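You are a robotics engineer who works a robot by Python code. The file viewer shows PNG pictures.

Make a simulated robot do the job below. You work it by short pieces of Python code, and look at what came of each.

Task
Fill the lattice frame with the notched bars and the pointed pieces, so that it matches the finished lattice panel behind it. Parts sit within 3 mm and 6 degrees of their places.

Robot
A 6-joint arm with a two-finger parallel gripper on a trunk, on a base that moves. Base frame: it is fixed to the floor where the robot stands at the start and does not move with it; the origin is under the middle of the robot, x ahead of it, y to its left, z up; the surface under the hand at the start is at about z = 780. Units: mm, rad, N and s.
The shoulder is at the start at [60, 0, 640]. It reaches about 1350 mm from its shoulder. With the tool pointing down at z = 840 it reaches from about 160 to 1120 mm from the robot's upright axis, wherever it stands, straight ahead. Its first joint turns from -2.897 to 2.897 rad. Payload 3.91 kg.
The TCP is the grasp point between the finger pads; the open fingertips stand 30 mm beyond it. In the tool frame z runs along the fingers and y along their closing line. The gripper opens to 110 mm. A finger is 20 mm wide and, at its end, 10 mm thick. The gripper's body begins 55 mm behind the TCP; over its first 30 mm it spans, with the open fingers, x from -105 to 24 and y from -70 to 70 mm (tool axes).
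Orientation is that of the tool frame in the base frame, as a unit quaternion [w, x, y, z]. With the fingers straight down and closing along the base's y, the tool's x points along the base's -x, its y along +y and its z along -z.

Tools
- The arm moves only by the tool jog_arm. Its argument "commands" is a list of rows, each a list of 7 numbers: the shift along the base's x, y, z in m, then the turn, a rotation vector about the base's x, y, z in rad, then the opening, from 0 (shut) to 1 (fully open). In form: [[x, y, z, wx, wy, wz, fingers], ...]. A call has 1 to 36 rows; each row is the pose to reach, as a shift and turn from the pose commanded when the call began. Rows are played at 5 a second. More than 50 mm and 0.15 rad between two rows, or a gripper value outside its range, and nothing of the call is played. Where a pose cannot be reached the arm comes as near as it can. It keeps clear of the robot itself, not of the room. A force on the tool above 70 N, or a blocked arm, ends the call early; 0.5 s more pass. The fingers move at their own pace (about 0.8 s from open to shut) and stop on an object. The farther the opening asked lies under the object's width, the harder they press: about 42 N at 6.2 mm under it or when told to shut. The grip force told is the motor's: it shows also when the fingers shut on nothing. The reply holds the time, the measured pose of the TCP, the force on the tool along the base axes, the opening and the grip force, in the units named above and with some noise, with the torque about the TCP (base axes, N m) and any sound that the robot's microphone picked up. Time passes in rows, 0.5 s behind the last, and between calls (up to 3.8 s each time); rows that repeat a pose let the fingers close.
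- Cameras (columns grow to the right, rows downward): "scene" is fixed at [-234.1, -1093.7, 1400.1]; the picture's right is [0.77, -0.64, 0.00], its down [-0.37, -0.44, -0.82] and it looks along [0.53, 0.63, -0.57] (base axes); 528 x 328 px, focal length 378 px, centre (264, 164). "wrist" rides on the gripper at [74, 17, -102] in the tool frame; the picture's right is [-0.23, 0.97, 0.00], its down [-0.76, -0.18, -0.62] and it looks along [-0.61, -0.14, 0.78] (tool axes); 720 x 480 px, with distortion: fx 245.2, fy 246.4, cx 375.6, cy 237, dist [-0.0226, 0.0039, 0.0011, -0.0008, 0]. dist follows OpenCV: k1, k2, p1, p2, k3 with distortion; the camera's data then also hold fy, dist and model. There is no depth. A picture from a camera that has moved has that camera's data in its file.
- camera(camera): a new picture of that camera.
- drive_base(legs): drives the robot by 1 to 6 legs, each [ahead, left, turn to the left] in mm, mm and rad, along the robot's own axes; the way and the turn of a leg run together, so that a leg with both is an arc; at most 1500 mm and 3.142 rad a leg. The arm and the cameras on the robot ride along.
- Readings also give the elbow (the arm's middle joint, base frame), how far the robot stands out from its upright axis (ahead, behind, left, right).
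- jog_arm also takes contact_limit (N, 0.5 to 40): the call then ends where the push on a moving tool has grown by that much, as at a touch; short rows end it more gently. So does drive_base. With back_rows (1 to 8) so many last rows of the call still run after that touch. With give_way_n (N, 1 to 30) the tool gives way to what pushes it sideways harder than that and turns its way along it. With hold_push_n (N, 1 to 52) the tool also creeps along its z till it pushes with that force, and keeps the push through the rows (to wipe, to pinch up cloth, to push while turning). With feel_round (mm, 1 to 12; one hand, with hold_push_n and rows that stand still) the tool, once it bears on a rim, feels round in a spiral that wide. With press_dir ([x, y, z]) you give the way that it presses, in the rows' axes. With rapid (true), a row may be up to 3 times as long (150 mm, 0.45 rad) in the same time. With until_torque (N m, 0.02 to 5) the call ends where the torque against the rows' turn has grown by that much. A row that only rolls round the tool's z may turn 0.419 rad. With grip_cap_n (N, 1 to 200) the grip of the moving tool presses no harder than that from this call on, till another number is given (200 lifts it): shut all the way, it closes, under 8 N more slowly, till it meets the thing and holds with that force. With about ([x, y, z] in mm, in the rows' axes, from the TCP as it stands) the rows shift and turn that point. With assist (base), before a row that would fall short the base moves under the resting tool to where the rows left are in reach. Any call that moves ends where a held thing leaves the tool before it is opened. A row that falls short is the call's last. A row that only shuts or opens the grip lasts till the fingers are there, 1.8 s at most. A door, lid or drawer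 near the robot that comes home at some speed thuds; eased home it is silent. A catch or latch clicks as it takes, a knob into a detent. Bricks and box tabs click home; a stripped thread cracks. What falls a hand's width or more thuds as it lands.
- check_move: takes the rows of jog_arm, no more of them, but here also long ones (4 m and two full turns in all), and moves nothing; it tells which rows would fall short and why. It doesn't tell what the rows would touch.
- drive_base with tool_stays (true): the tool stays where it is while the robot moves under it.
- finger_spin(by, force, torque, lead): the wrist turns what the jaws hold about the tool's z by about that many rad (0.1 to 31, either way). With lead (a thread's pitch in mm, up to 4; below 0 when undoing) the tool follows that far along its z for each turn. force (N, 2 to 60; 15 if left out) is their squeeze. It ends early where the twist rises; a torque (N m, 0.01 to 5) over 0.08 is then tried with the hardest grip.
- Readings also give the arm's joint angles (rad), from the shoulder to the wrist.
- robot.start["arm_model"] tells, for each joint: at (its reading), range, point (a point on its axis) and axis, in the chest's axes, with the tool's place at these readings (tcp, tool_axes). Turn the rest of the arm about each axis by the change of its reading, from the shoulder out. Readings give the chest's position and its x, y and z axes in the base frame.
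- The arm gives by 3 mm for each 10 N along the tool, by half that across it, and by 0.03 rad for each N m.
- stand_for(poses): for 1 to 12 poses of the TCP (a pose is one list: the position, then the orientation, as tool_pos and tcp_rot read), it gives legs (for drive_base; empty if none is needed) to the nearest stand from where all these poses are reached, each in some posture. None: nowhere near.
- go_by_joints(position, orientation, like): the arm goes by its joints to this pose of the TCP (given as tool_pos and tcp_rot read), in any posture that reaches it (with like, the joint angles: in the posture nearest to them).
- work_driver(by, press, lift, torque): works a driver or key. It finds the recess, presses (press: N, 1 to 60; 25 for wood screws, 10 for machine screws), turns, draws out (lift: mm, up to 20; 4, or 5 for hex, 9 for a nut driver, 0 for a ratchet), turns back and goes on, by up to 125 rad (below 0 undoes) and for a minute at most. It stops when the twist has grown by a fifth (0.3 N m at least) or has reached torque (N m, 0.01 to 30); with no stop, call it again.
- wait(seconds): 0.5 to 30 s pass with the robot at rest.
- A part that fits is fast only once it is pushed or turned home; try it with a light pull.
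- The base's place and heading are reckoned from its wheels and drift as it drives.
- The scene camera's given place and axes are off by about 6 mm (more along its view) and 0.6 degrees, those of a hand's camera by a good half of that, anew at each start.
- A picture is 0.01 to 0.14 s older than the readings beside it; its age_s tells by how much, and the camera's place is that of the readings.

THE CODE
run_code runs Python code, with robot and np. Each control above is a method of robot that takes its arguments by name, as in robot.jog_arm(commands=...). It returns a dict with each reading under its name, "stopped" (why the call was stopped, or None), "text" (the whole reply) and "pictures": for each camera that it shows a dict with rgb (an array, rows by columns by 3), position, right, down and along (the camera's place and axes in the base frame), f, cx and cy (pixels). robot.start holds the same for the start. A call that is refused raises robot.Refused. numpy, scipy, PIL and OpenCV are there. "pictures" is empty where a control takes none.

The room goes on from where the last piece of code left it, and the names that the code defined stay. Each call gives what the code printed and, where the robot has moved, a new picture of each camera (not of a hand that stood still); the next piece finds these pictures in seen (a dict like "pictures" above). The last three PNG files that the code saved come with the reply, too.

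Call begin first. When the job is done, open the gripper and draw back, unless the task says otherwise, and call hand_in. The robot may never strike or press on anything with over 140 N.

Request:
begin()

```text
The code runs in /workdir/runs/start0.
time: 0.0
tool_pos: [519.1, -362.5, 1108.6]
tcp_rot: [-0.002, 0.0, 1.0, 0.001]
ft_force: [0.2, -0.1, 0.2]
ft_torque: [0.0, 0.01, -0.02]
gripper_width: 110.0
finger_force: 0.1
joint angles: [0.67, -0.012, 0.0, 1.515, 0.0, 1.637, -0.67]
elbow: [88.9, -25.9, 1233.0]
robot x, y, heading: [-3.2, 1.2, 0.001]
stands out: [630.0, 305.0, 305.0, 433.0]
chest position: [61.8, -0.9, 638.9]
chest axes: [[1.0, 0.0, -0.0025], [0.0, 1.0, 0.0012], [0.0025, -0.0012, 1.0]]
at 0 s; pictures: scene, wrist
```

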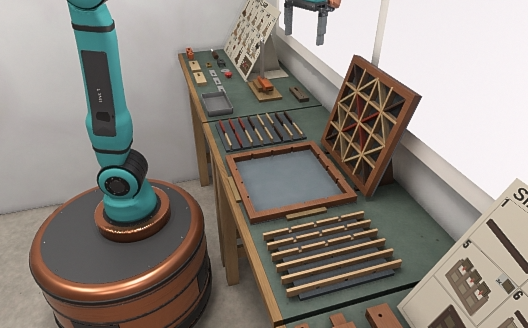

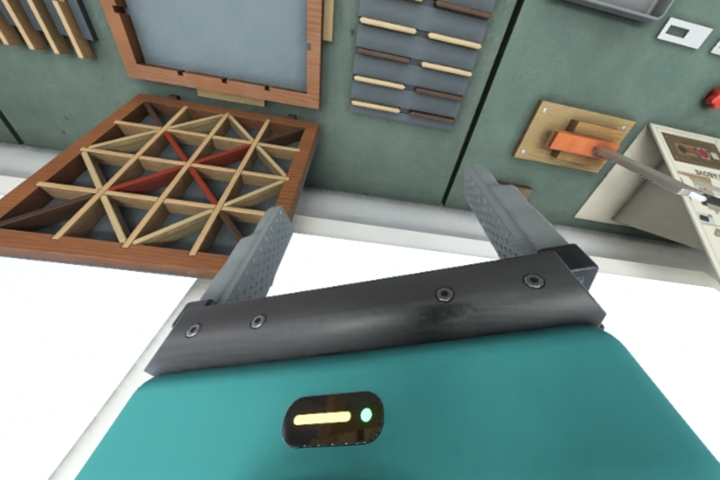

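```python
import numpy as np, cv2
from PIL import Image
s=robot.start
for k,v in s.items():
    if k not in('pictures',): print(k,':',v)
for n,p in s['pictures'].items():
    print(n,{k:v for k,v in p.items() if k!='rgb'})
im=s['pictures']['scene']['rgb']
Image.fromarray(im[40:328,180:440]).resize((1040,1152),Image.BICUBIC).save('a.png')
im=s['pictures']['wrist']['rgb']
Image.fromarray(im[0:300,0:520]).resize((1560,900),Image.BICUBIC).save('b.png')
```

```text
stopped : None
text : time: 0.0
tool_pos: [519.1, -362.5, 1108.6]
tcp_rot: [-0.002, 0.0, 1.0, 0.001]
ft_force: [0.2, -0.1, 0.2]
ft_torque: [0.0, 0.01, -0.02]
gripper_width: 110.0
finger_force: 0.1
joint angles: [0.67, -0.012, 0.0, 1.515, 0.0, 1.637, -0.67]
elbow: [88.9, -25.9, 1233.0]
robot x, y, heading: [-3.2, 1.2, 0.001]
stands out: [630.0, 305.0, 305.0, 433.0]
chest position: [61.8, -0.9, 638.9]
chest axes: [[1.0, 0.0, -0.0025], [0.0, 1.0, 0.0012], [0.0025, -0.0012, 1.0]]
time : 0.0
tool_pos : [519.1, -362.5, 1108.6]
tcp_rot : [-0.002, 0.0, 1.0, 0.001]
ft_force : [0.2, -0.1, 0.2]
ft_torque : [0.0, 0.01, -0.02]
gripper_width : 110.0
finger_force : 0.1
joint angles : [0.67, -0.012, 0.0, 1.515, 0.0, 1.637, -0.67]
elbow : [88.9, -25.9, 1233.0]
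robot x, y, heading : [-3.2, 1.2, 0.001]
stands out : [630.0, 305.0, 305.0, 433.0]
chest position : [61.8, -0.9, 638.9]
chest axes : [[1.0, 0.0, -0.0025], [0.0, 1.0, 0.0012], [0.0025, -0.0012, 1.0]]
arm_model : {'at': [0.67003, -0.01187, 0.0, 1.51547, 0.0007, 1.63642, -0.67003], 'range': [[-2.86234, 2.86234], [-1.46608, 2.05949], [0.0, 0.0], [0.03491, 2.56563], [-2.86234, 2.86234], [-2.00713, 2.00713], [-3.00197, 3.00197]], 'point': [[-1.2, 0.6, -149.3], [-1.6, 0.8, 0.7], [-3.7, 2.3, 178.5], [27.6, -22.8, 594.1], [162.0, -129.3, 652.4], [452.9, -359.8, 678.5], [453.2, -359.9, 608.5]], 'axis': [[0.0025, -0.0012, -1.0], [0.621, 0.7838, 0.0006], [0.0, 0.0, 0.0], [0.621, 0.7838, 0.0006], [0.7818, -0.6195, 0.0699], [0.621, 0.7838, 0.0012], [0.0041, -0.0017, -1.0]], 'slides': [False, False, False, False, False, False, False], 'tcp': [453.7, -360.2, 473.5], 'tool_axes': [[-1.0, 0.0, -0.0041], [0.0, 1.0, -0.0017], [0.0041, -0.0017, -1.0]]}
scene {'position': array([ -234.1, -1093.7,  1400.1]), 'right': array([ 0.7682, -0.6402,  0.    ]), 'down': array([-0.3658, -0.439 , -0.8206]), 'along': array([ 0.5253,  0.6305, -0.5714]), 'f': 377.6, 'cx': 264.0, 'cy': 164.0, 'age_s': 0.048}
wrist {'position': array([ 445.4, -347.4, 1210.8]), 'right': array([2.279e-01, 9.736e-01, 4.000e-04]), 'down': array([ 0.7618, -0.1786,  0.6228]), 'along': array([ 0.6064, -0.1417, -0.7824]), 'f': 245.2, 'cx': 375.6, 'cy': 237.0, 'fy': 246.4, 'dist': array([-0.0226,  0.0039,  0.0011, -0.0008,  0.    ]), 'model': 'radial', 'age_s': 0.045}
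at 0 s; pictures: a.png, b.png
```

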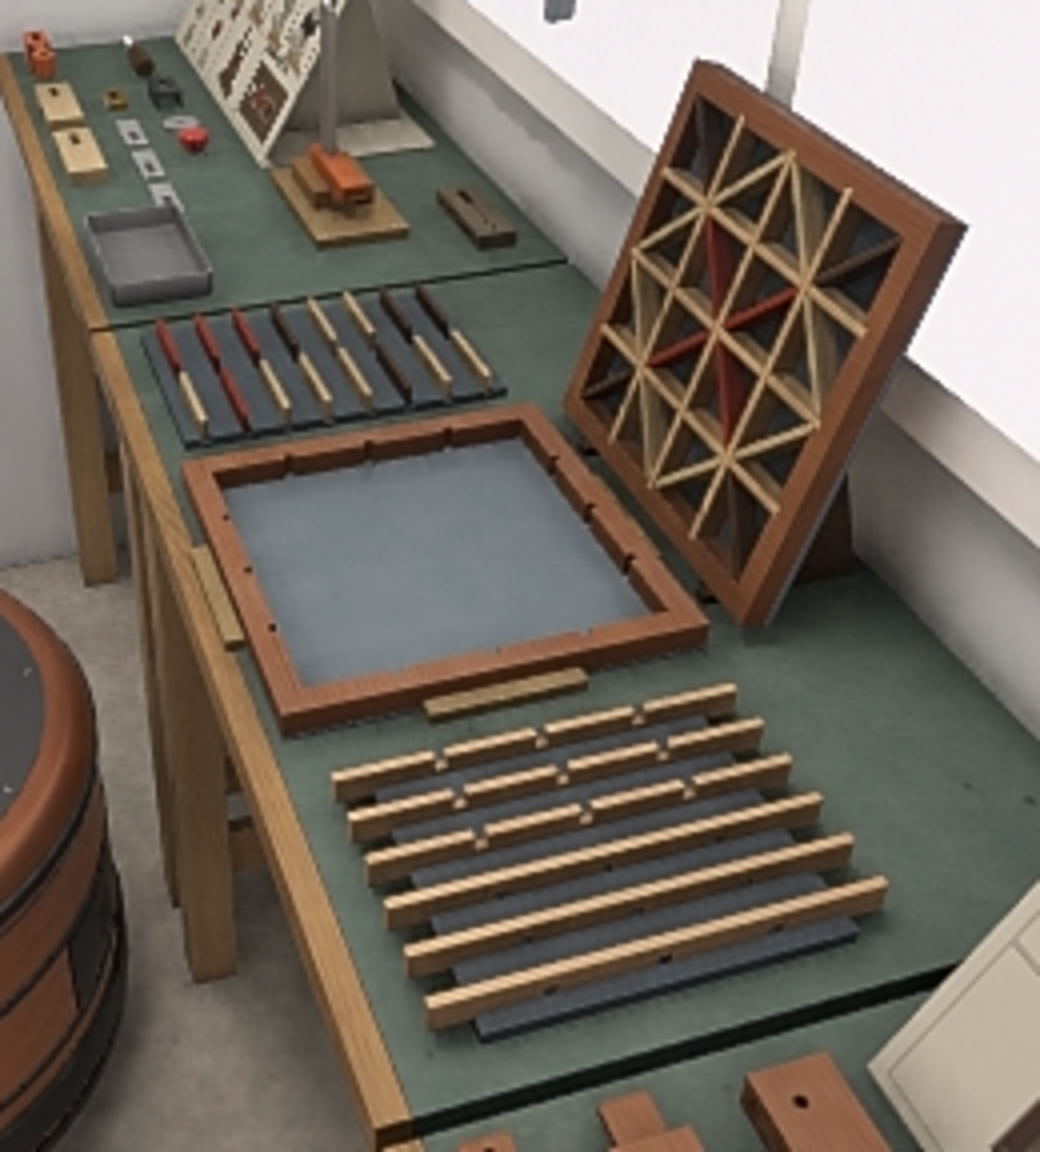

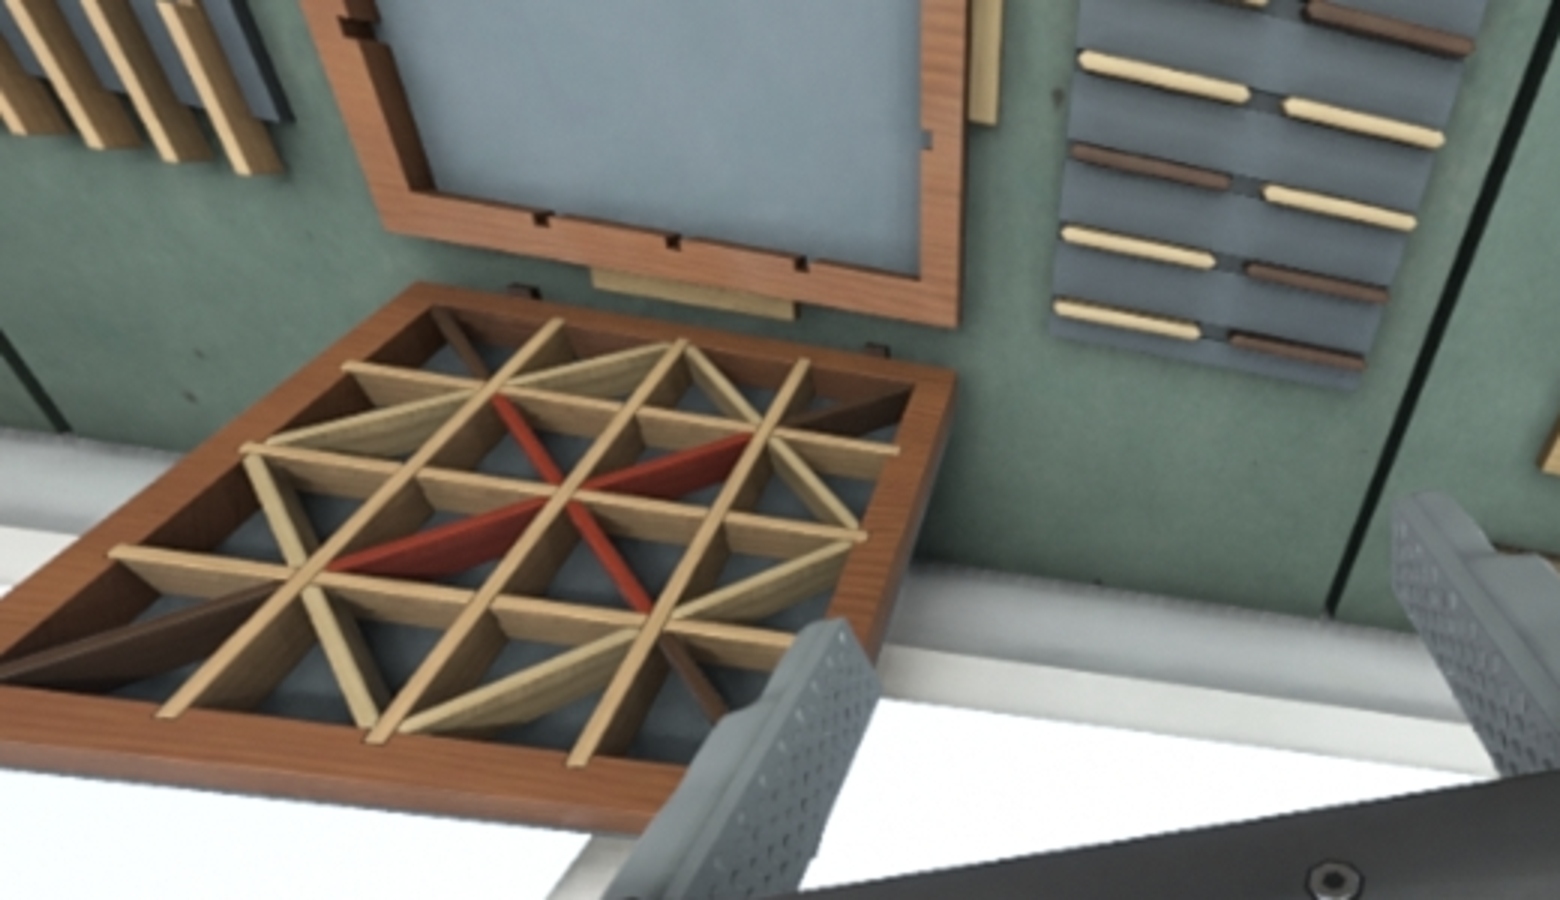

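```python
from scipy.spatial.transform import Rotation as Rot
def q2R(q): return Rot.from_quat([q[1],q[2],q[3],q[0]]).as_matrix()
def R2q(R):
    q=Rot.from_matrix(R).as_quat(); return [q[3],q[0],q[1],q[2]]
def camK(p):
    return np.array([[p['f'],0,p['cx']],[0,p.get('fy',p['f']),p['cy']],[0,0,1.]]), np.array(p.get('dist',np.zeros(5)),float)
def camR(p): return np.array([p['right'],p['down'],p['along']],float)
def proj(p,P):
    P=np.asarray(P,float); sh=P.shape[:-1]
    c=(P.reshape(-1,3)-p['position'])@camR(p).T
    K,d=camK(p)
    z=np.where(c[:,2]>1,c[:,2],np.nan)
    x=c[:,0]/z;y=c[:,1]/z;r2=x*x+y*y
    r2=np.where(r2<4.5,r2,np.nan)
    k=1+d[0]*r2+d[1]*r2**2+d[4]*r2**3
    xd=x*k+2*d[2]*x*y+d[3]*(r2+2*x*x); yd=y*k+d[2]*(r2+2*y*y)+2*d[3]*x*y
    return np.stack([K[0,0]*xd+K[0,2],K[1,1]*yd+K[1,2]],-1).reshape(*sh,2)
def ray(p,uv):
    K,d=camK(p)
    uv=np.asarray(uv,float).reshape(-1,1,2)
    n=cv2.undistortPointsIter(uv,K,d,None,None,(cv2.TERM_CRITERIA_COUNT|cv2.TERM_CRITERIA_EPS,50,1e-9)).reshape(-1,2)
    v=np.c_[n,np.ones(len(n))]@camR(p)
    return v/np.linalg.norm(v,axis=1,keepdims=True)
def onz(p,uv,z):
    v=ray(p,uv); t=(z-p['position'][2])/v[:,2]
    return p['position']+v*t[:,None]
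def ortho(p,x0,x1,y0,y1,z,s=2.,grid=0):
    # picture: up = +x, left = +y
    xs=x1-(np.arange(int((x1-x0)*s))+.5)/s; ys=y1-(np.arange(int((y1-y0)*s))+.5)/s
    X,Y=np.meshgrid(xs,ys,indexing='ij')
    uv=np.nan_to_num(proj(p,np.stack([X,Y,np.full_like(X,z)],-1)),nan=-10).astype(np.float32)
    im=cv2.remap(np.ascontiguousarray(p['rgb']),uv[...,0],uv[...,1],cv2.INTER_CUBIC)
    if grid:
        for x in np.arange(np.ceil(x0/grid)*grid,x1,grid):
            r=int(round((x1-x)*s-.5)); cv2.line(im,(0,r),(12,r),(255,255,0),1); cv2.putText(im,str(int(x)),(14,r+4),0,0.4,(255,255,0),1)
            for y in np.arange(np.ceil(y0/grid)*grid,y1,grid):
                c=int(round((y1-y)*s-.5)); cv2.drawMarker(im,(c,r),(0,255,255),cv2.MARKER_CROSS,5,1)
        for y in np.arange(np.ceil(y0/grid)*grid,y1,grid):
            c=int(round((y1-y)*s-.5)); cv2.line(im,(c,0),(c,12),(255,255,0),1); cv2.putText(im,str(int(y)),(c-14,24),0,0.4,(255,255,0),1)
    return im
def save(im,n): Image.fromarray(im).save(n)
P0=s['pictures']
save(ortho(P0['scene'],200,850,-1100,-100,800,1.4,50),'a.png')
save(ortho(P0['wrist'],200,850,-1100,-100,800,1.4,50),'b.png')
```

```text
at 0 s; pictures: a.png, b.png
```

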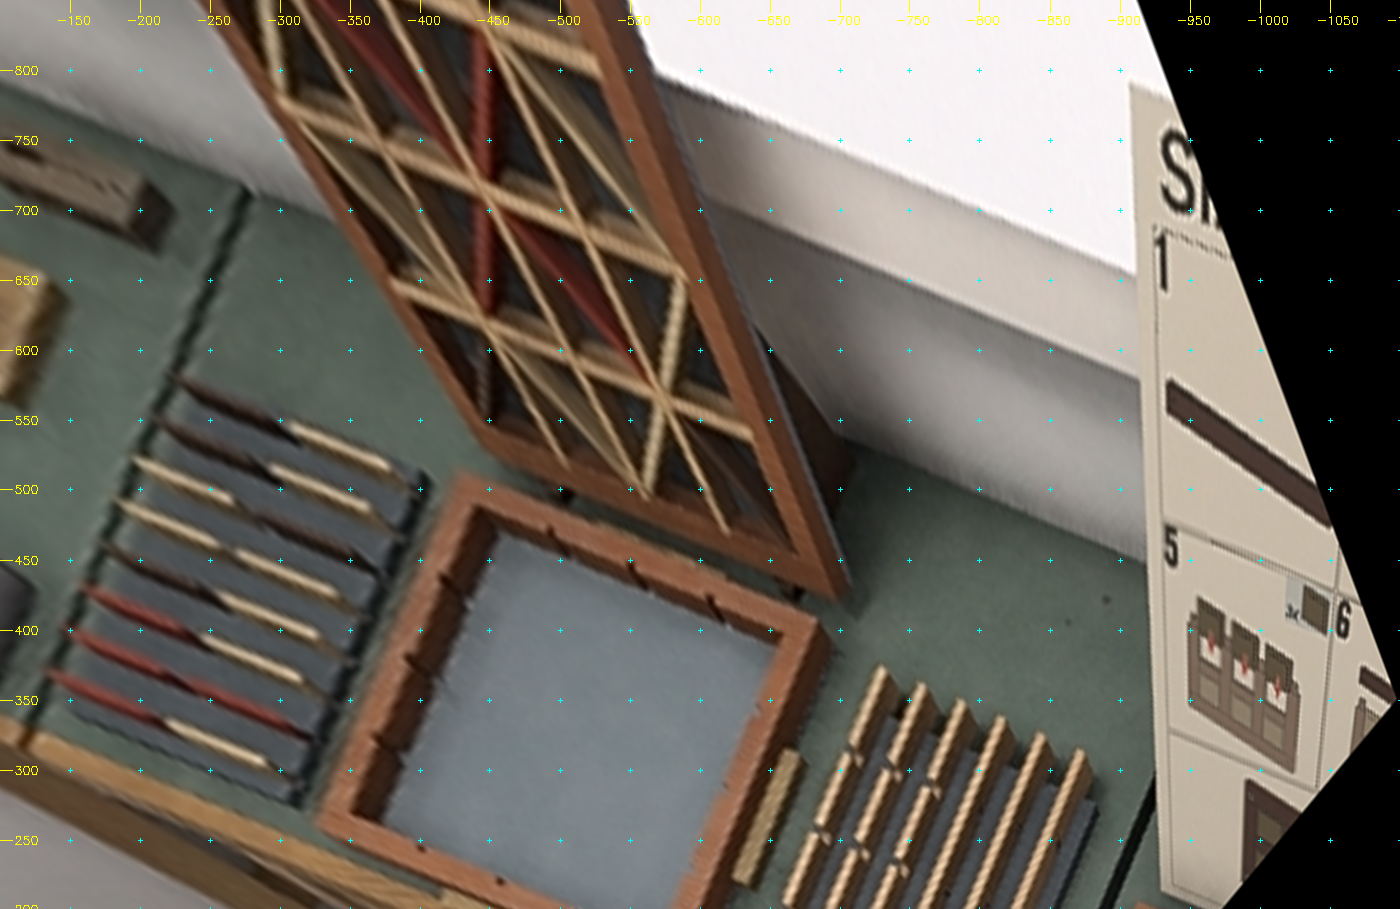

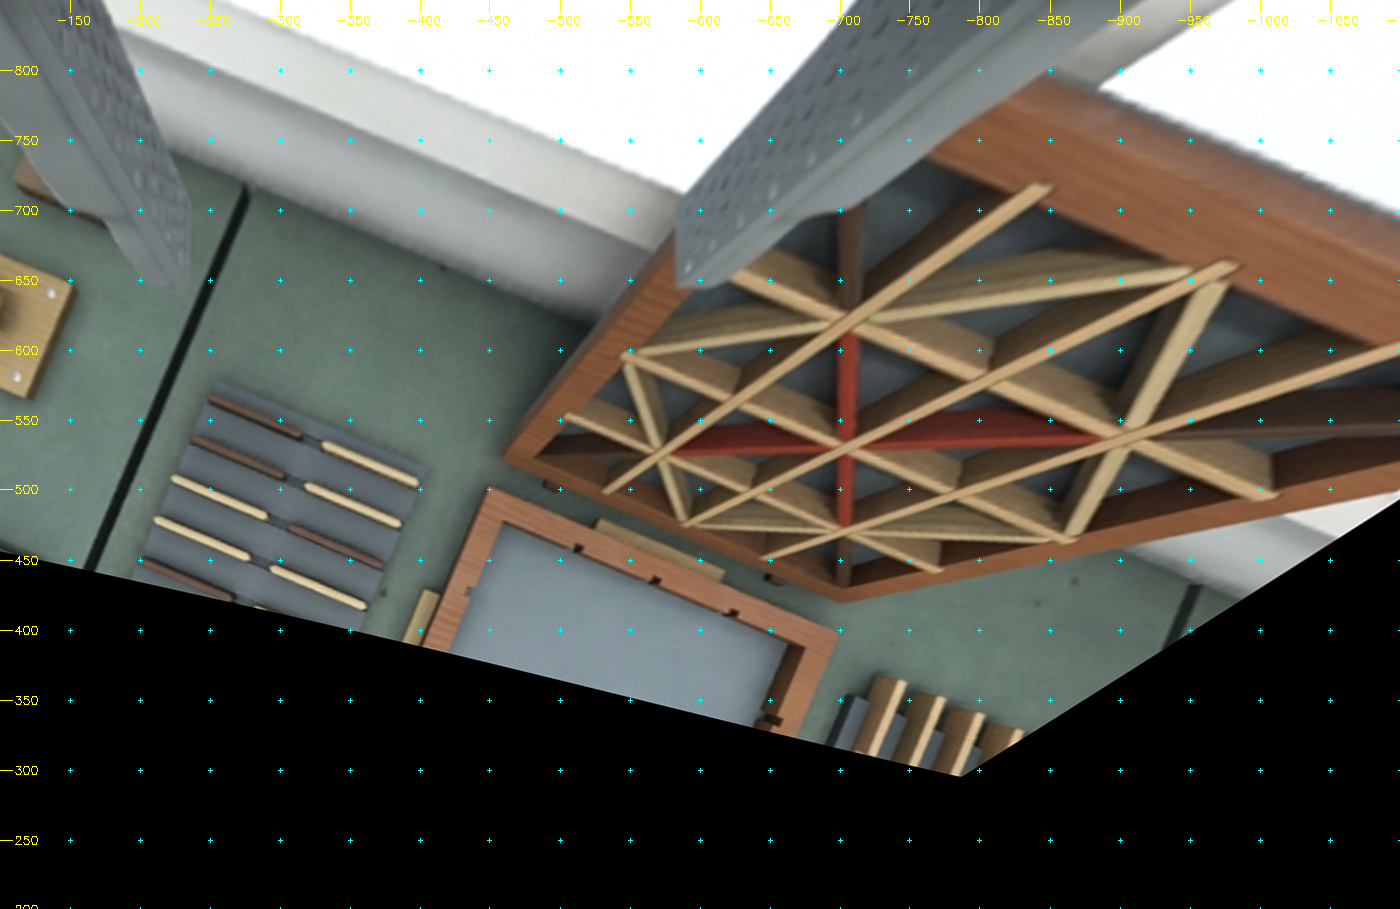

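```python
import pickle,os
TH=np.radians(-22.5)
def Rz(a): return Rot.from_rotvec([0,0,a]).as_matrix()
def Ry(a): return Rot.from_rotvec([0,a,0]).as_matrix()
def Rx(a): return Rot.from_rotvec([a,0,0]).as_matrix()
RB=Rz(TH)           # bench -> base
def b2w(p): return np.asarray(p,float)@RB.T
def w2b(p): return np.asarray(p,float)@RB
D0=np.diag([-1.,1,-1])
def Rtool(yaw,tilt=0,roll=0): # degrees, in bench frame; tilt>0: fingers point back toward camera side
    return Rz(np.radians(yaw))@D0@Ry(np.radians(tilt))@Rx(np.radians(roll))
class S: pass
S.p=w2b(s['tool_pos']); S.R=RB.T@q2R(s['tcp_rot']); S.g=1.0; S.last=s
S.R=RB.T@D0
def meas(r=None):
    r=r or S.last
    return w2b(r['tool_pos']), RB.T@q2R(r['tcp_rot'])
def rows_for(wps,step=45,rstep=0.13):
    # wps: list of (p,R,g[,nrows]) in bench frame
    rows=[];poses=[];p,R=S.p.copy(),S.R.copy()
    for w in wps:
        p1=np.asarray(w[0],float) if w[0] is not None else p
        R1=w[1] if w[1] is not None else R
        g=w[2]
        rv=Rot.from_matrix(R1@R.T).as_rotvec()
        n=int(max(1,np.ceil(np.linalg.norm(p1-p)/step-1e-6),np.ceil(np.linalg.norm(rv)/rstep-1e-6)))
        if len(w)>3: n=max(n,w[3])
        for i in range(1,n+1):
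            pi=p+(p1-p)*i/n; Ri=Rot.from_rotvec(rv*i/n).as_matrix()@R
            poses.append((pi,Ri,g))
        p,R=p1,R1
    return poses
def torows(poses):
    return [[float(x) for x in list(b2w(p-S.p)/1000)+list(b2w(Rot.from_matrix(R@S.R.T).as_rotvec()))+[g]] for p,R,g in poses]
def brief(r):
    p,R=meas(r); e=np.degrees(Rot.from_matrix(R@S.R.T).as_rotvec())
    print('t%.0f'%r['time'],'p',np.round(p,1),'err',np.round(p-S.p,1),'rot',np.round(e,2),'F',np.round(w2b(r['ft_force']),1),'T',np.round(w2b(r['ft_torque']),2),'w',r['gripper_width'],'gf',r['finger_force'],'STOP:'+str(r['stopped']) if r['stopped'] else '', [l for l in r['text'].split('\n') if 'sound' in l or 'heard' in l] or '')
def play(wps,step=45,rstep=0.13,quiet=False,**kw):
    poses=rows_for(wps,step,rstep)
    while poses:
        # keep each call's total turn under ~2.8 rad
        k=0
        while k<len(poses) and k<36 and np.linalg.norm(Rot.from_matrix(poses[k][1]@S.R.T).as_rotvec())<2.8: k+=1
        ch,poses=poses[:k],poses[k:]
        r=robot.jog_arm(commands=torows(ch),**kw); S.last=r
        S.g=ch[-1][2]
        if r['stopped']:
            S.p,S.R=meas(r)[0],ch[-1][1] if np.allclose(ch[-1][1],S.R) else meas(r)[1]
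            brief(r); return r
        S.p,S.R=ch[-1][0],ch[-1][1]
    if not quiet: brief(r)
    return r
def go(p=None,R=None,g=None,**kw):
    return play([(p,R,S.g if g is None else g)],**kw)
def tob(p):
    q=dict(p)
    for k in('position','right','down','along'): q[k]=w2b(p[k])
    return q
SH=[]
def shot(tag='',cam='wrist'):
    r=robot.camera(camera=cam); q=tob(r['pictures'][cam]); q['tag']=tag
    q['r']={k:v for k,v in r.items() if k!='pictures'}
    if cam=='wrist': SH.append(q)
    return q
print(S.p)
r=go([500,-354,1060],Rtool(0))
print(r['text'])
r=robot.camera(camera='wrist'); print(r['text']); print(r.keys())
q=shot('frame_hi')
save(ortho(q,330,760,-750,-30,800,1.9,50),'a.png')
```

```text
[ 618.30860956 -136.25536079 1108.6       ]
t2 p [ 499.  -354.3 1058.8] err [-1.  -0.3 -1.2] rot [-0.16  0.2   0.24] F [ 0.  -0.9  0.8] T [ 0.01 -0.04  0.01] w 110.0 gf 0.0  
time: 1.9
tool_pos: [325.4, -518.3, 1058.8]
tcp_rot: [-0.002, 0.193, 0.981, -0.001]
ft_force: [-0.3, -0.8, 0.8]
ft_torque: [-0.01, -0.04, 0.01]
gripper_width: 110.0
finger_force: 0.0
joint angles: [1.1, -0.024, 0.0, 1.62, -0.002, 1.546, -0.71]
elbow: [74.7, -28.1, 1232.0]
joints allow a turn about the tool's z of: [3.665, -2.269]
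robot x, y, heading: [-3.2, 1.2, 0.001]
stands out: [436.0, 305.0, 305.0, 600.0]
chest position: [61.4, -1.2, 639.0]
chest axes: [[1.0, 0.0, -0.0019], [0.0, 1.0, 0.0017], [0.0019, -0.0017, 1.0]]
taken
dict_keys(['stopped', 'text', 'taken', 'pictures'])
at 2 s; pictures: scene, wrist, a.png
```

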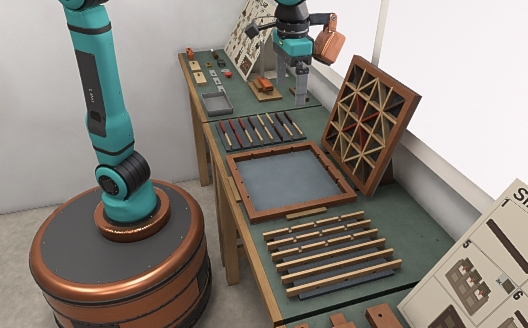

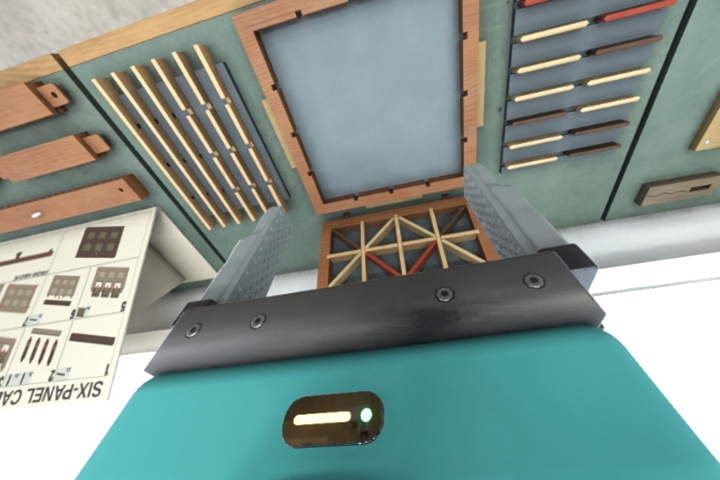

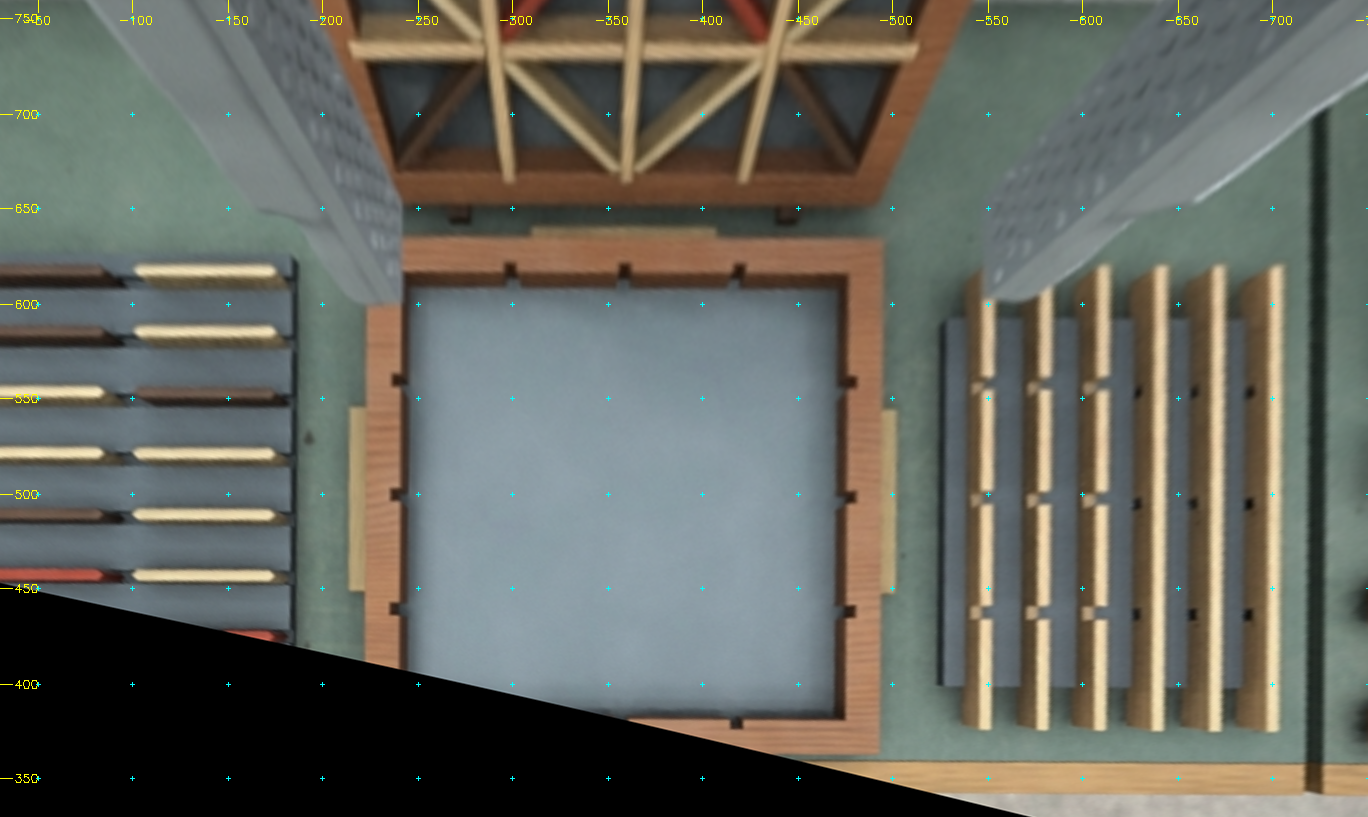

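```python
def crop(q,x0,y0,x1,y1,k=4):
    return np.array(Image.fromarray(q['rgb'][y0:y1,x0:x1]).resize(((x1-x0)*k,(y1-y0)*k),Image.BICUBIC))
sc=shot('s','scene')
save(crop(sc,220,0,440,210,5),'a.png')
print({k:v for k,v in q.items() if k!='rgb'})
r=robot.wait(seconds=0.5); brief(r)
r=robot.wait(seconds=0.5); brief(r)
r=robot.wait(seconds=0.5); brief(r)
for i in range(4):
    q=shot(); print(q['position'],q['right'],q['along'])
```

```text
{'position': array([ 425.4913314 , -339.19088564, 1163.        ]), 'right': array([ 0.22337054,  0.97478099, -0.0033    ]), 'down': array([ 0.76392453, -0.17292161,  0.6217    ]), 'along': array([ 0.60539015, -0.14138988, -0.7833    ]), 'f': 245.2, 'cx': 375.6, 'cy': 237.0, 'fy': 246.4, 'dist': array([-0.0226,  0.0039,  0.0011, -0.0008,  0.    ]), 'model': 'radial', 'age_s': 0.02, 'tag': 'frame_hi', 'r': {'stopped': None, 'text': 'taken', 'taken': ''}}
t2 p [ 499.9 -354.6 1059.9] err [-0.1 -0.6 -0.1] rot [0.09 0.13 0.24] F [ 0.7 -0.4 -0.5] T [-0.04  0.01 -0.02] w 110.0 gf 0.0  
t3 p [ 500.  -354.5 1059.9] err [ 0.  -0.5 -0.1] rot [0.09 0.13 0.24] F [0.5 0.6 0.3] T [ 0.01 -0.06  0.03] w 110.0 gf 0.0  
t4 p [ 500.  -354.5 1059.9] err [ 0.  -0.5 -0.1] rot [0.09 0.13 0.24] F [0.4 0.3 0.3] T [-0.01 -0.01  0.  ] w 110.0 gf 0.0  
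[ 425.4913314  -339.19088564 1162.9       ] [2.24469905e-01 9.74478687e-01 6.00000000e-04] [ 0.60361123 -0.13866308 -0.7851    ]
[ 425.4913314  -339.19088564 1162.9       ] [2.24469905e-01 9.74478687e-01 6.00000000e-04] [ 0.60361123 -0.13866308 -0.7851    ]
[ 425.4913314  -339.19088564 1162.9       ] [2.24469905e-01 9.74478687e-01 6.00000000e-04] [ 0.60361123 -0.13866308 -0.7851    ]
[ 425.4913314  -339.19088564 1162.9       ] [2.24469905e-01 9.74478687e-01 6.00000000e-04] [ 0.60361123 -0.13866308 -0.7851    ]
at 3 s; pictures: scene, wrist, a.png
```

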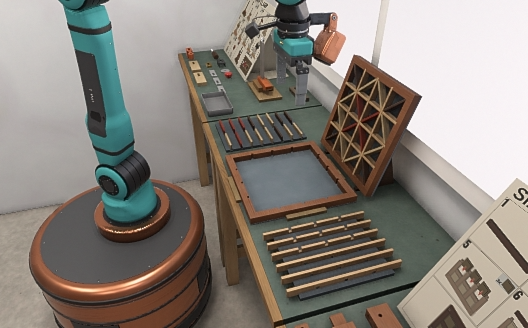

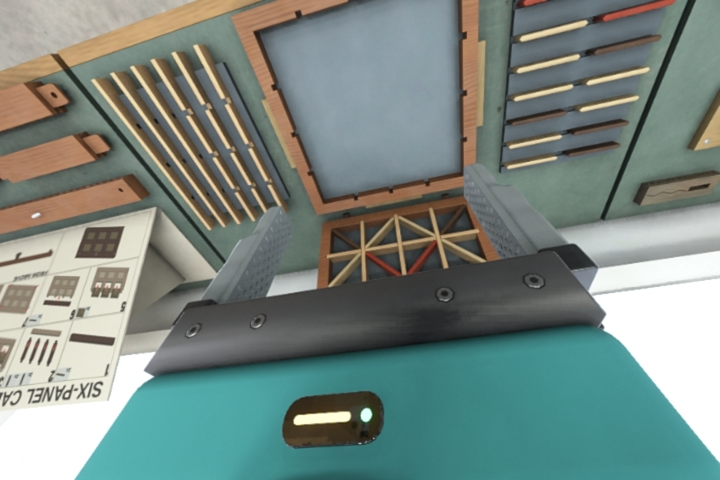

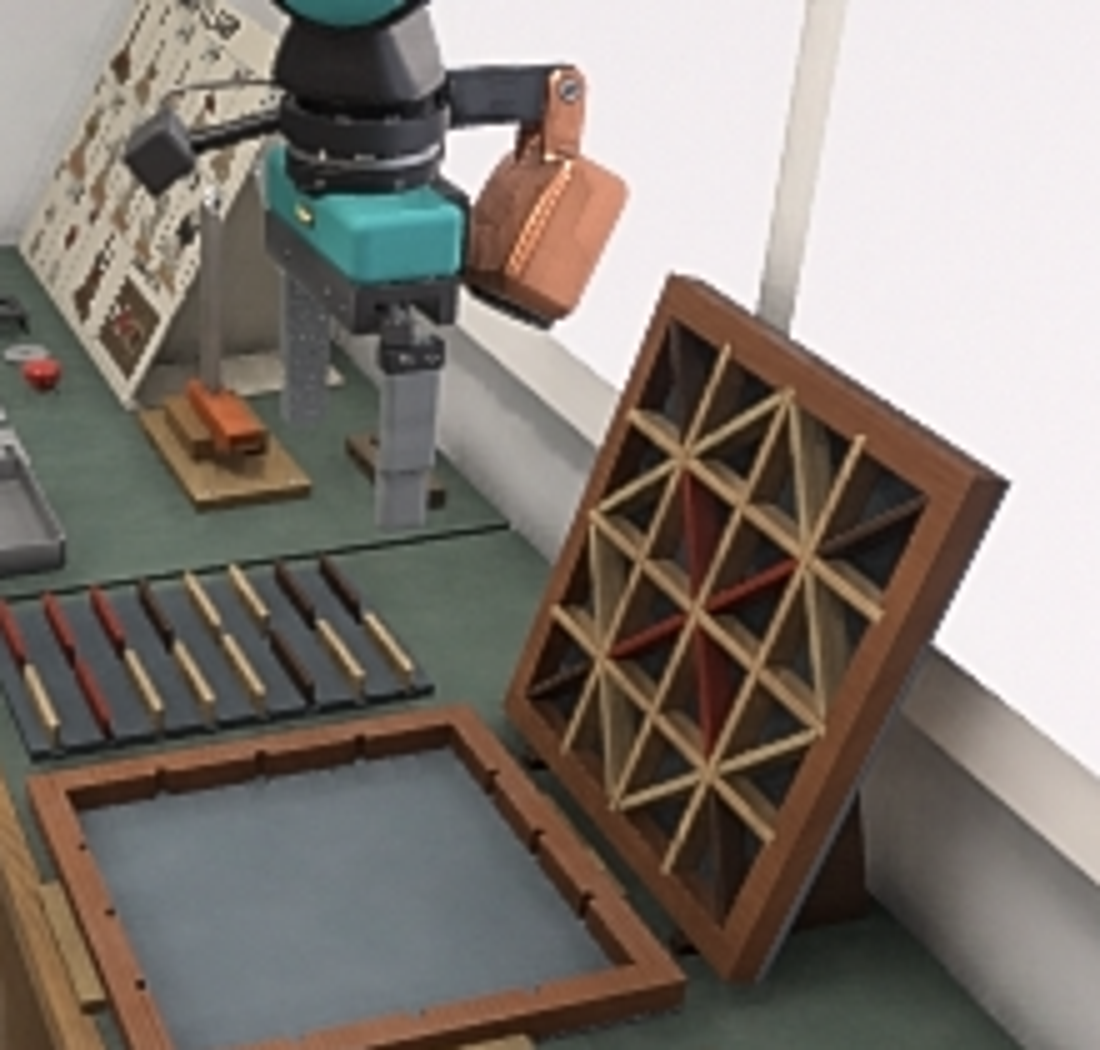

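```python
def onv(p,uv,v):
    d=ray(p,uv); t=(v-p['position'][1])/d[:,1]; return p['position']+d*t[:,None]
print(onv(sc,[(354.4,55),(321,142.4)],-224))
print(onv(sc,[(415,93.6),(365,195.6)],-494))
print('frame',onv(sc,[(220+470/5,705/5)],-224),onv(sc,[(220+682/5,968/5),(220+682/5,1000/5)],-494))
print('lamp',onv(sc,[(220+625/5,185/5),(220+555/5,325/5),(220+580/5,70/5),(220+465/5,270/5)],-375)-S.p)
print('cam',onv(sc,[(220+125/5,155/5),(220+160/5,195/5),(220+165/5,105/5)],-339)-S.p)
p,R=meas()
print(R.T@(q['position']-p), camR(q)@R)
```

```text
[[ 727.66066124 -224.         1063.17957197]
 [ 655.02137998 -224.          803.28913562]]
[[ 722.26546254 -494.         1069.19224133]
 [ 648.91476291 -494.          810.84705868]]
frame [[ 631.39630626 -224.          812.50468984]] [[ 623.54059359 -494.          823.31666393]
 [ 626.80418337 -494.          802.42387741]]
lamp [[108.43761854 -21.         102.97020908]
 [ 82.28723317 -21.          44.49384262]
 [ 81.54869072 -21.         151.51266254]
 [ 37.10718201 -21.          73.5053245 ]]
cam [[-101.18908427   15.          123.18554728]
 [ -86.72218982   15.          105.7916168 ]
 [ -83.95065331   15.          141.51307081]]
[  73.78799008   15.15365606 -103.88132281] [[-0.22853777  0.97352438 -0.00407156]
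 [-0.76206764 -0.18148221 -0.62150709]
 [-0.60580132 -0.13904302  0.78334398]]
at 3 s; pictures: none, as the robot has not moved
```

```python
import itertools
def boxpts(x,y,z): return np.array(list(itertools.product(x,y,z)),float)
HAND=np.vstack([boxpts((-30,24),(-72,72),(-110,-55)),boxpts((-105,-30),(-50,50),(-85,-50)),boxpts((-122,-30),(-50,50),(-160,-85)),
   boxpts((55,105),(-8,45),(-145,-92)),boxpts((-55,55),(-55,55),(-300,-110))])
def clear(p,R,g=1.0):
    w=g*55+14
    P=np.vstack([HAND,boxpts((-10,10),(-w,w),(-55,30))])@R.T+p
    d=(652+(P[:,2]-800)*0.285-P[:,0])*0.96
    dv=np.maximum(P[:,1]+224,-494-P[:,1]); dz=P[:,2]-1068
    return np.maximum(d,np.maximum(dv,dz)).min().round(1), P[:,2].min().round(1)
def safe(wps,m=12):
    c=[clear(p,R,g) for p,R,g in rows_for(wps,10,0.04)]
    c=np.array(c).min(0)
    assert c[0]>m, c
    return c
def settle(n=2):
    return play([(None,None,S.g,n)],quiet=True)
def look(p,R,tag='',g=None):
    g=S.g if g is None else g
    w=[(p,R,g)]; safe(w)
    r=play(w+[(None,None,g,3)])
    return shot(tag)
SH.clear()
qs=[]
for p,y,t in [([470,-359,1000],0,10),([520,-359,900],0,0),([450,-300,900],0,0),([450,-420,900],0,0),([500,-400,930],-45,0),([500,-340,920],-90,0),([500,-290,980],-90,15),([500,-330,930],-135,0),([520,-359,930],-180,0),([540,-359,980],-180,10)]:
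    qs.append(look(p,Rtool(y,t),'frame'))
def mont(ims,nc=2):
    h,w=ims[0].shape[:2]; nr=(len(ims)+nc-1)//nc
    M=np.zeros((nr*h,nc*w,3),np.uint8)
    for i,m in enumerate(ims): M[i//nc*h:i//nc*h+h,i%nc*w:i%nc*w+w]=m
    return M
save(mont([q['rgb'][:330] for q in qs]),'a.png')
```

```text
t5 p [ 469.7 -357.9 1001.6] err [-0.3  1.1  1.6] rot [0.07 0.31 0.14] F [ 0.4 -0.4 -0.5] T [-0.04  0.01 -0.03] w 110.0 gf 0.0  
t6 p [ 517.9 -357.7  901.7] err [-2.1  1.3  1.7] rot [-0.25  0.07  0.24] F [0.7 0.1 0.1] T [-0.01  0.03  0.01] w 110.0 gf 0.2  
t8 p [ 449.4 -298.6  901.8] err [-0.6  1.4  1.8] rot [-0.22 -0.04  0.24] F [ 0.5  0.  -0.4] T [-0.02 -0.01 -0.02] w 110.0 gf 0.0  
t9 p [ 447.1 -418.   903.1] err [-2.9  2.   3.1] rot [-0.13  0.09  0.24] F [ 0.2 -0.2  0. ] T [0.01 0.   0.01] w 110.0 gf 0.1  
t11 p [ 499.3 -400.2  930.4] err [-0.7 -0.2  0.4] rot [-0.2   0.16 -0.17] F [-0.1 -0.1 -0.7] T [-0.01 -0.01  0.03] w 110.0 gf 0.1  
t13 p [ 499.1 -339.3  921.3] err [-0.9  0.7  1.3] rot [ 0.16  0.03 -0.09] F [-0.6 -0.1 -0.1] T [-0.02 -0.04  0.  ] w 110.0 gf 0.0  
t15 p [ 500.9 -290.8  980.7] err [ 0.9 -0.8  0.7] rot [ 0.15  0.14 -0.2 ] F [ 0.7 -0.  -0.7] T [ 0.01 -0.02  0.  ] w 110.0 gf 0.0  
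t17 p [ 500.1 -329.2  931.1] err [0.1 0.8 1.1] rot [ 0.    0.   -0.01] F [ 0.5  1.5 -0.4] T [ 0.02 -0.    0.03] w 110.0 gf 0.1  
t19 p [ 520.2 -360.7  931.4] err [ 0.2 -1.7  1.4] rot [-0.02  0.11 -0.1 ] F [-0.3 -0.3 -0.7] T [ 0.    0.   -0.01] w 110.0 gf 0.0  
t20 p [ 539.1 -358.9  981.6] err [-0.9  0.1  1.6] rot [-0.15  0.14  0.03] F [-0.5 -0.2 -0.7] T [-0.01  0.02  0.01] w 110.0 gf 0.1
at 20 s; pictures: scene, wrist, a.png
```

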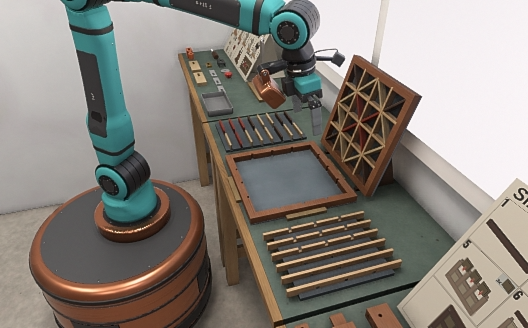

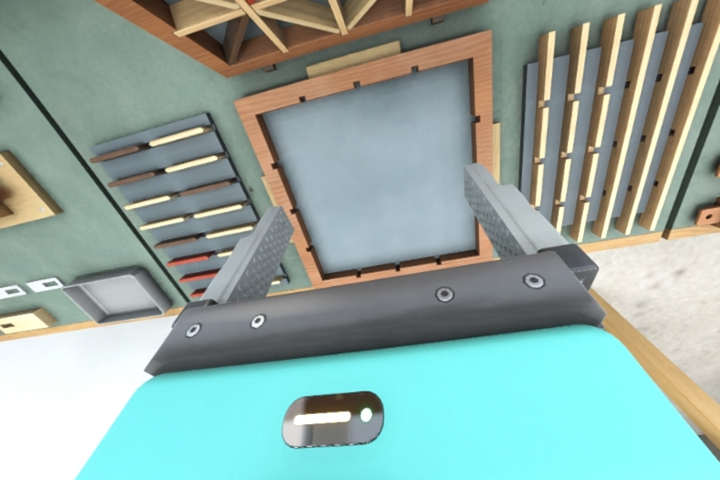

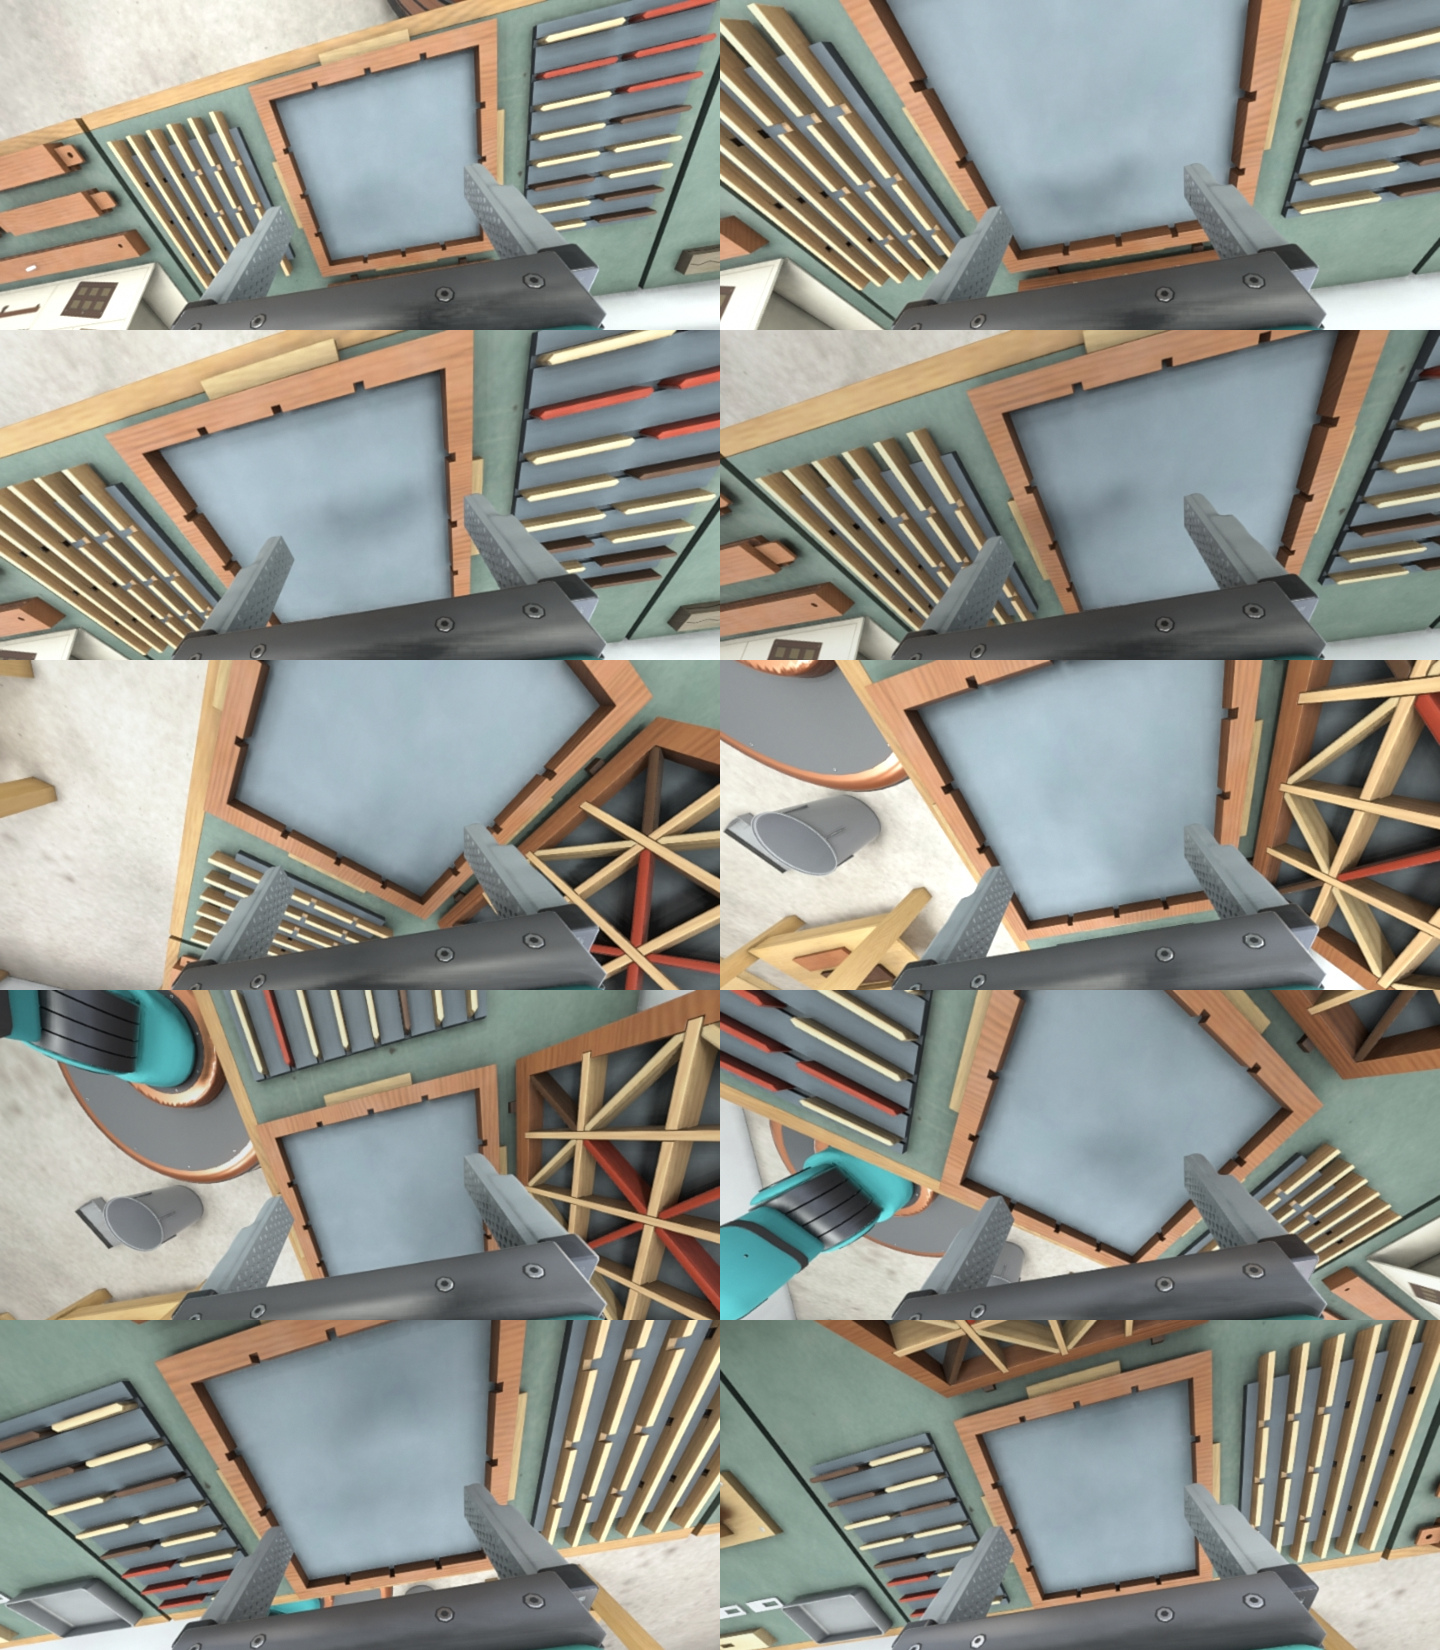

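```python
r=go([520,-359,920],Rtool(-180))
for i in range(7):
    r=robot.wait(seconds=0.5); S.last=r; brief(r)
r=go([520,-359,910])
for i in range(4):
    r=robot.wait(seconds=0.5); S.last=r; brief(r)
print(r['text'])
```

```text
t21 p [ 517.2 -357.6  922.4] err [-2.8  1.4  2.4] rot [-0.11 -0.02 -0.1 ] F [ 0.2 -0.2  0.4] T [ 0.01 -0.01 -0.01] w 110.0 gf 0.1  
t22 p [ 517.3 -357.5  922.2] err [-2.7  1.5  2.2] rot [-0.13  0.09  0.01] F [ 0.1 -0.2 -0.1] T [-0.02  0.02  0.  ] w 110.0 gf 0.0  
t22 p [ 517.3 -357.6  922.2] err [-2.7  1.4  2.2] rot [-0.13  0.09  0.01] F [-0.   0.3  0.7] T [0.   0.02 0.02] w 110.0 gf 0.0  
t22 p [ 517.3 -357.6  922.2] err [-2.7  1.4  2.2] rot [-0.13  0.09  0.01] F [-0.4 -0.1 -0.3] T [-0.    0.03  0.03] w 110.0 gf 0.0  
t23 p [ 517.3 -357.6  922.2] err [-2.7  1.4  2.2] rot [-0.13  0.09  0.01] F [-0.9  0.1 -0.6] T [-0.04 -0.01 -0.04] w 110.0 gf 0.0  
t24 p [ 517.3 -357.6  922.2] err [-2.7  1.4  2.2] rot [-0.13  0.09  0.01] F [-0.9  0.3 -0.3] T [ 0.    0.   -0.02] w 110.0 gf 0.1  
t24 p [ 517.3 -357.6  922.2] err [-2.7  1.4  2.2] rot [-0.13  0.09  0.01] F [-0.2  0.2 -0.1] T [ 0.02 -0.02  0.  ] w 110.0 gf 0.1  
t25 p [ 517.3 -357.6  922.3] err [-2.7  1.4  2.3] rot [-0.13  0.09  0.01] F [-0.3 -0.  -0.7] T [ 0.01 -0.01  0.01] w 110.0 gf 0.1  
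t25 p [ 518.1 -358.3  911. ] err [-1.9  0.7  1. ] rot [-0.13  0.09  0.01] F [-0.2 -0.3  0.4] T [-0.02  0.01  0.  ] w 110.0 gf 0.0  
t26 p [ 518.3 -358.4  911.4] err [-1.7  0.6  1.4] rot [-0.13  0.09  0.01] F [-0.6 -0.6  0.3] T [-0.02  0.    0.01] w 110.0 gf 0.0  
t26 p [ 518.3 -358.4  911.4] err [-1.7  0.6  1.4] rot [-0.13  0.09  0.01] F [-0.4 -0.6 -0.9] T [-0.01  0.03  0.01] w 110.0 gf 0.1  
t27 p [ 518.3 -358.4  911.5] err [-1.7  0.6  1.5] rot [-0.13  0.09  0.01] F [-0.5 -0.1 -0.6] T [-0.02 -0.01  0.  ] w 110.0 gf 0.1  
t27 p [ 518.3 -358.4  911.4] err [-1.7  0.6  1.4] rot [-0.13  0.09  0.01] F [-0.1 -1.   0.3] T [ 0.   -0.01  0.01] w 110.0 gf 0.1  
time: 27.4
tool_pos: [341.7, -529.5, 911.4]
tcp_rot: [0.001, 0.981, -0.195, -0.001]
ft_force: [-0.5, -0.9, 0.3]
mean force: [0.27, 0.33, -0.01]
ft_torque: [0.0, -0.01, 0.01]
gripper_width: 110.0
finger_force: 0.1
joint angles: [1.082, 0.021, 0.0, 1.84, 0.0, 1.278, 2.45]
elbow: [89.5, -51.4, 1232.0]
robot x, y, heading: [-3.2, 1.2, 0.001]
stands out: [429.0, 305.0, 305.0, 598.0]
chest position: [61.3, -0.9, 638.8]
chest axes: [[1.0, 0.0, -0.0019], [0.0, 1.0, 0.0019], [0.0019, -0.0019, 1.0]]
at 27 s; pictures: scene, wrist
```

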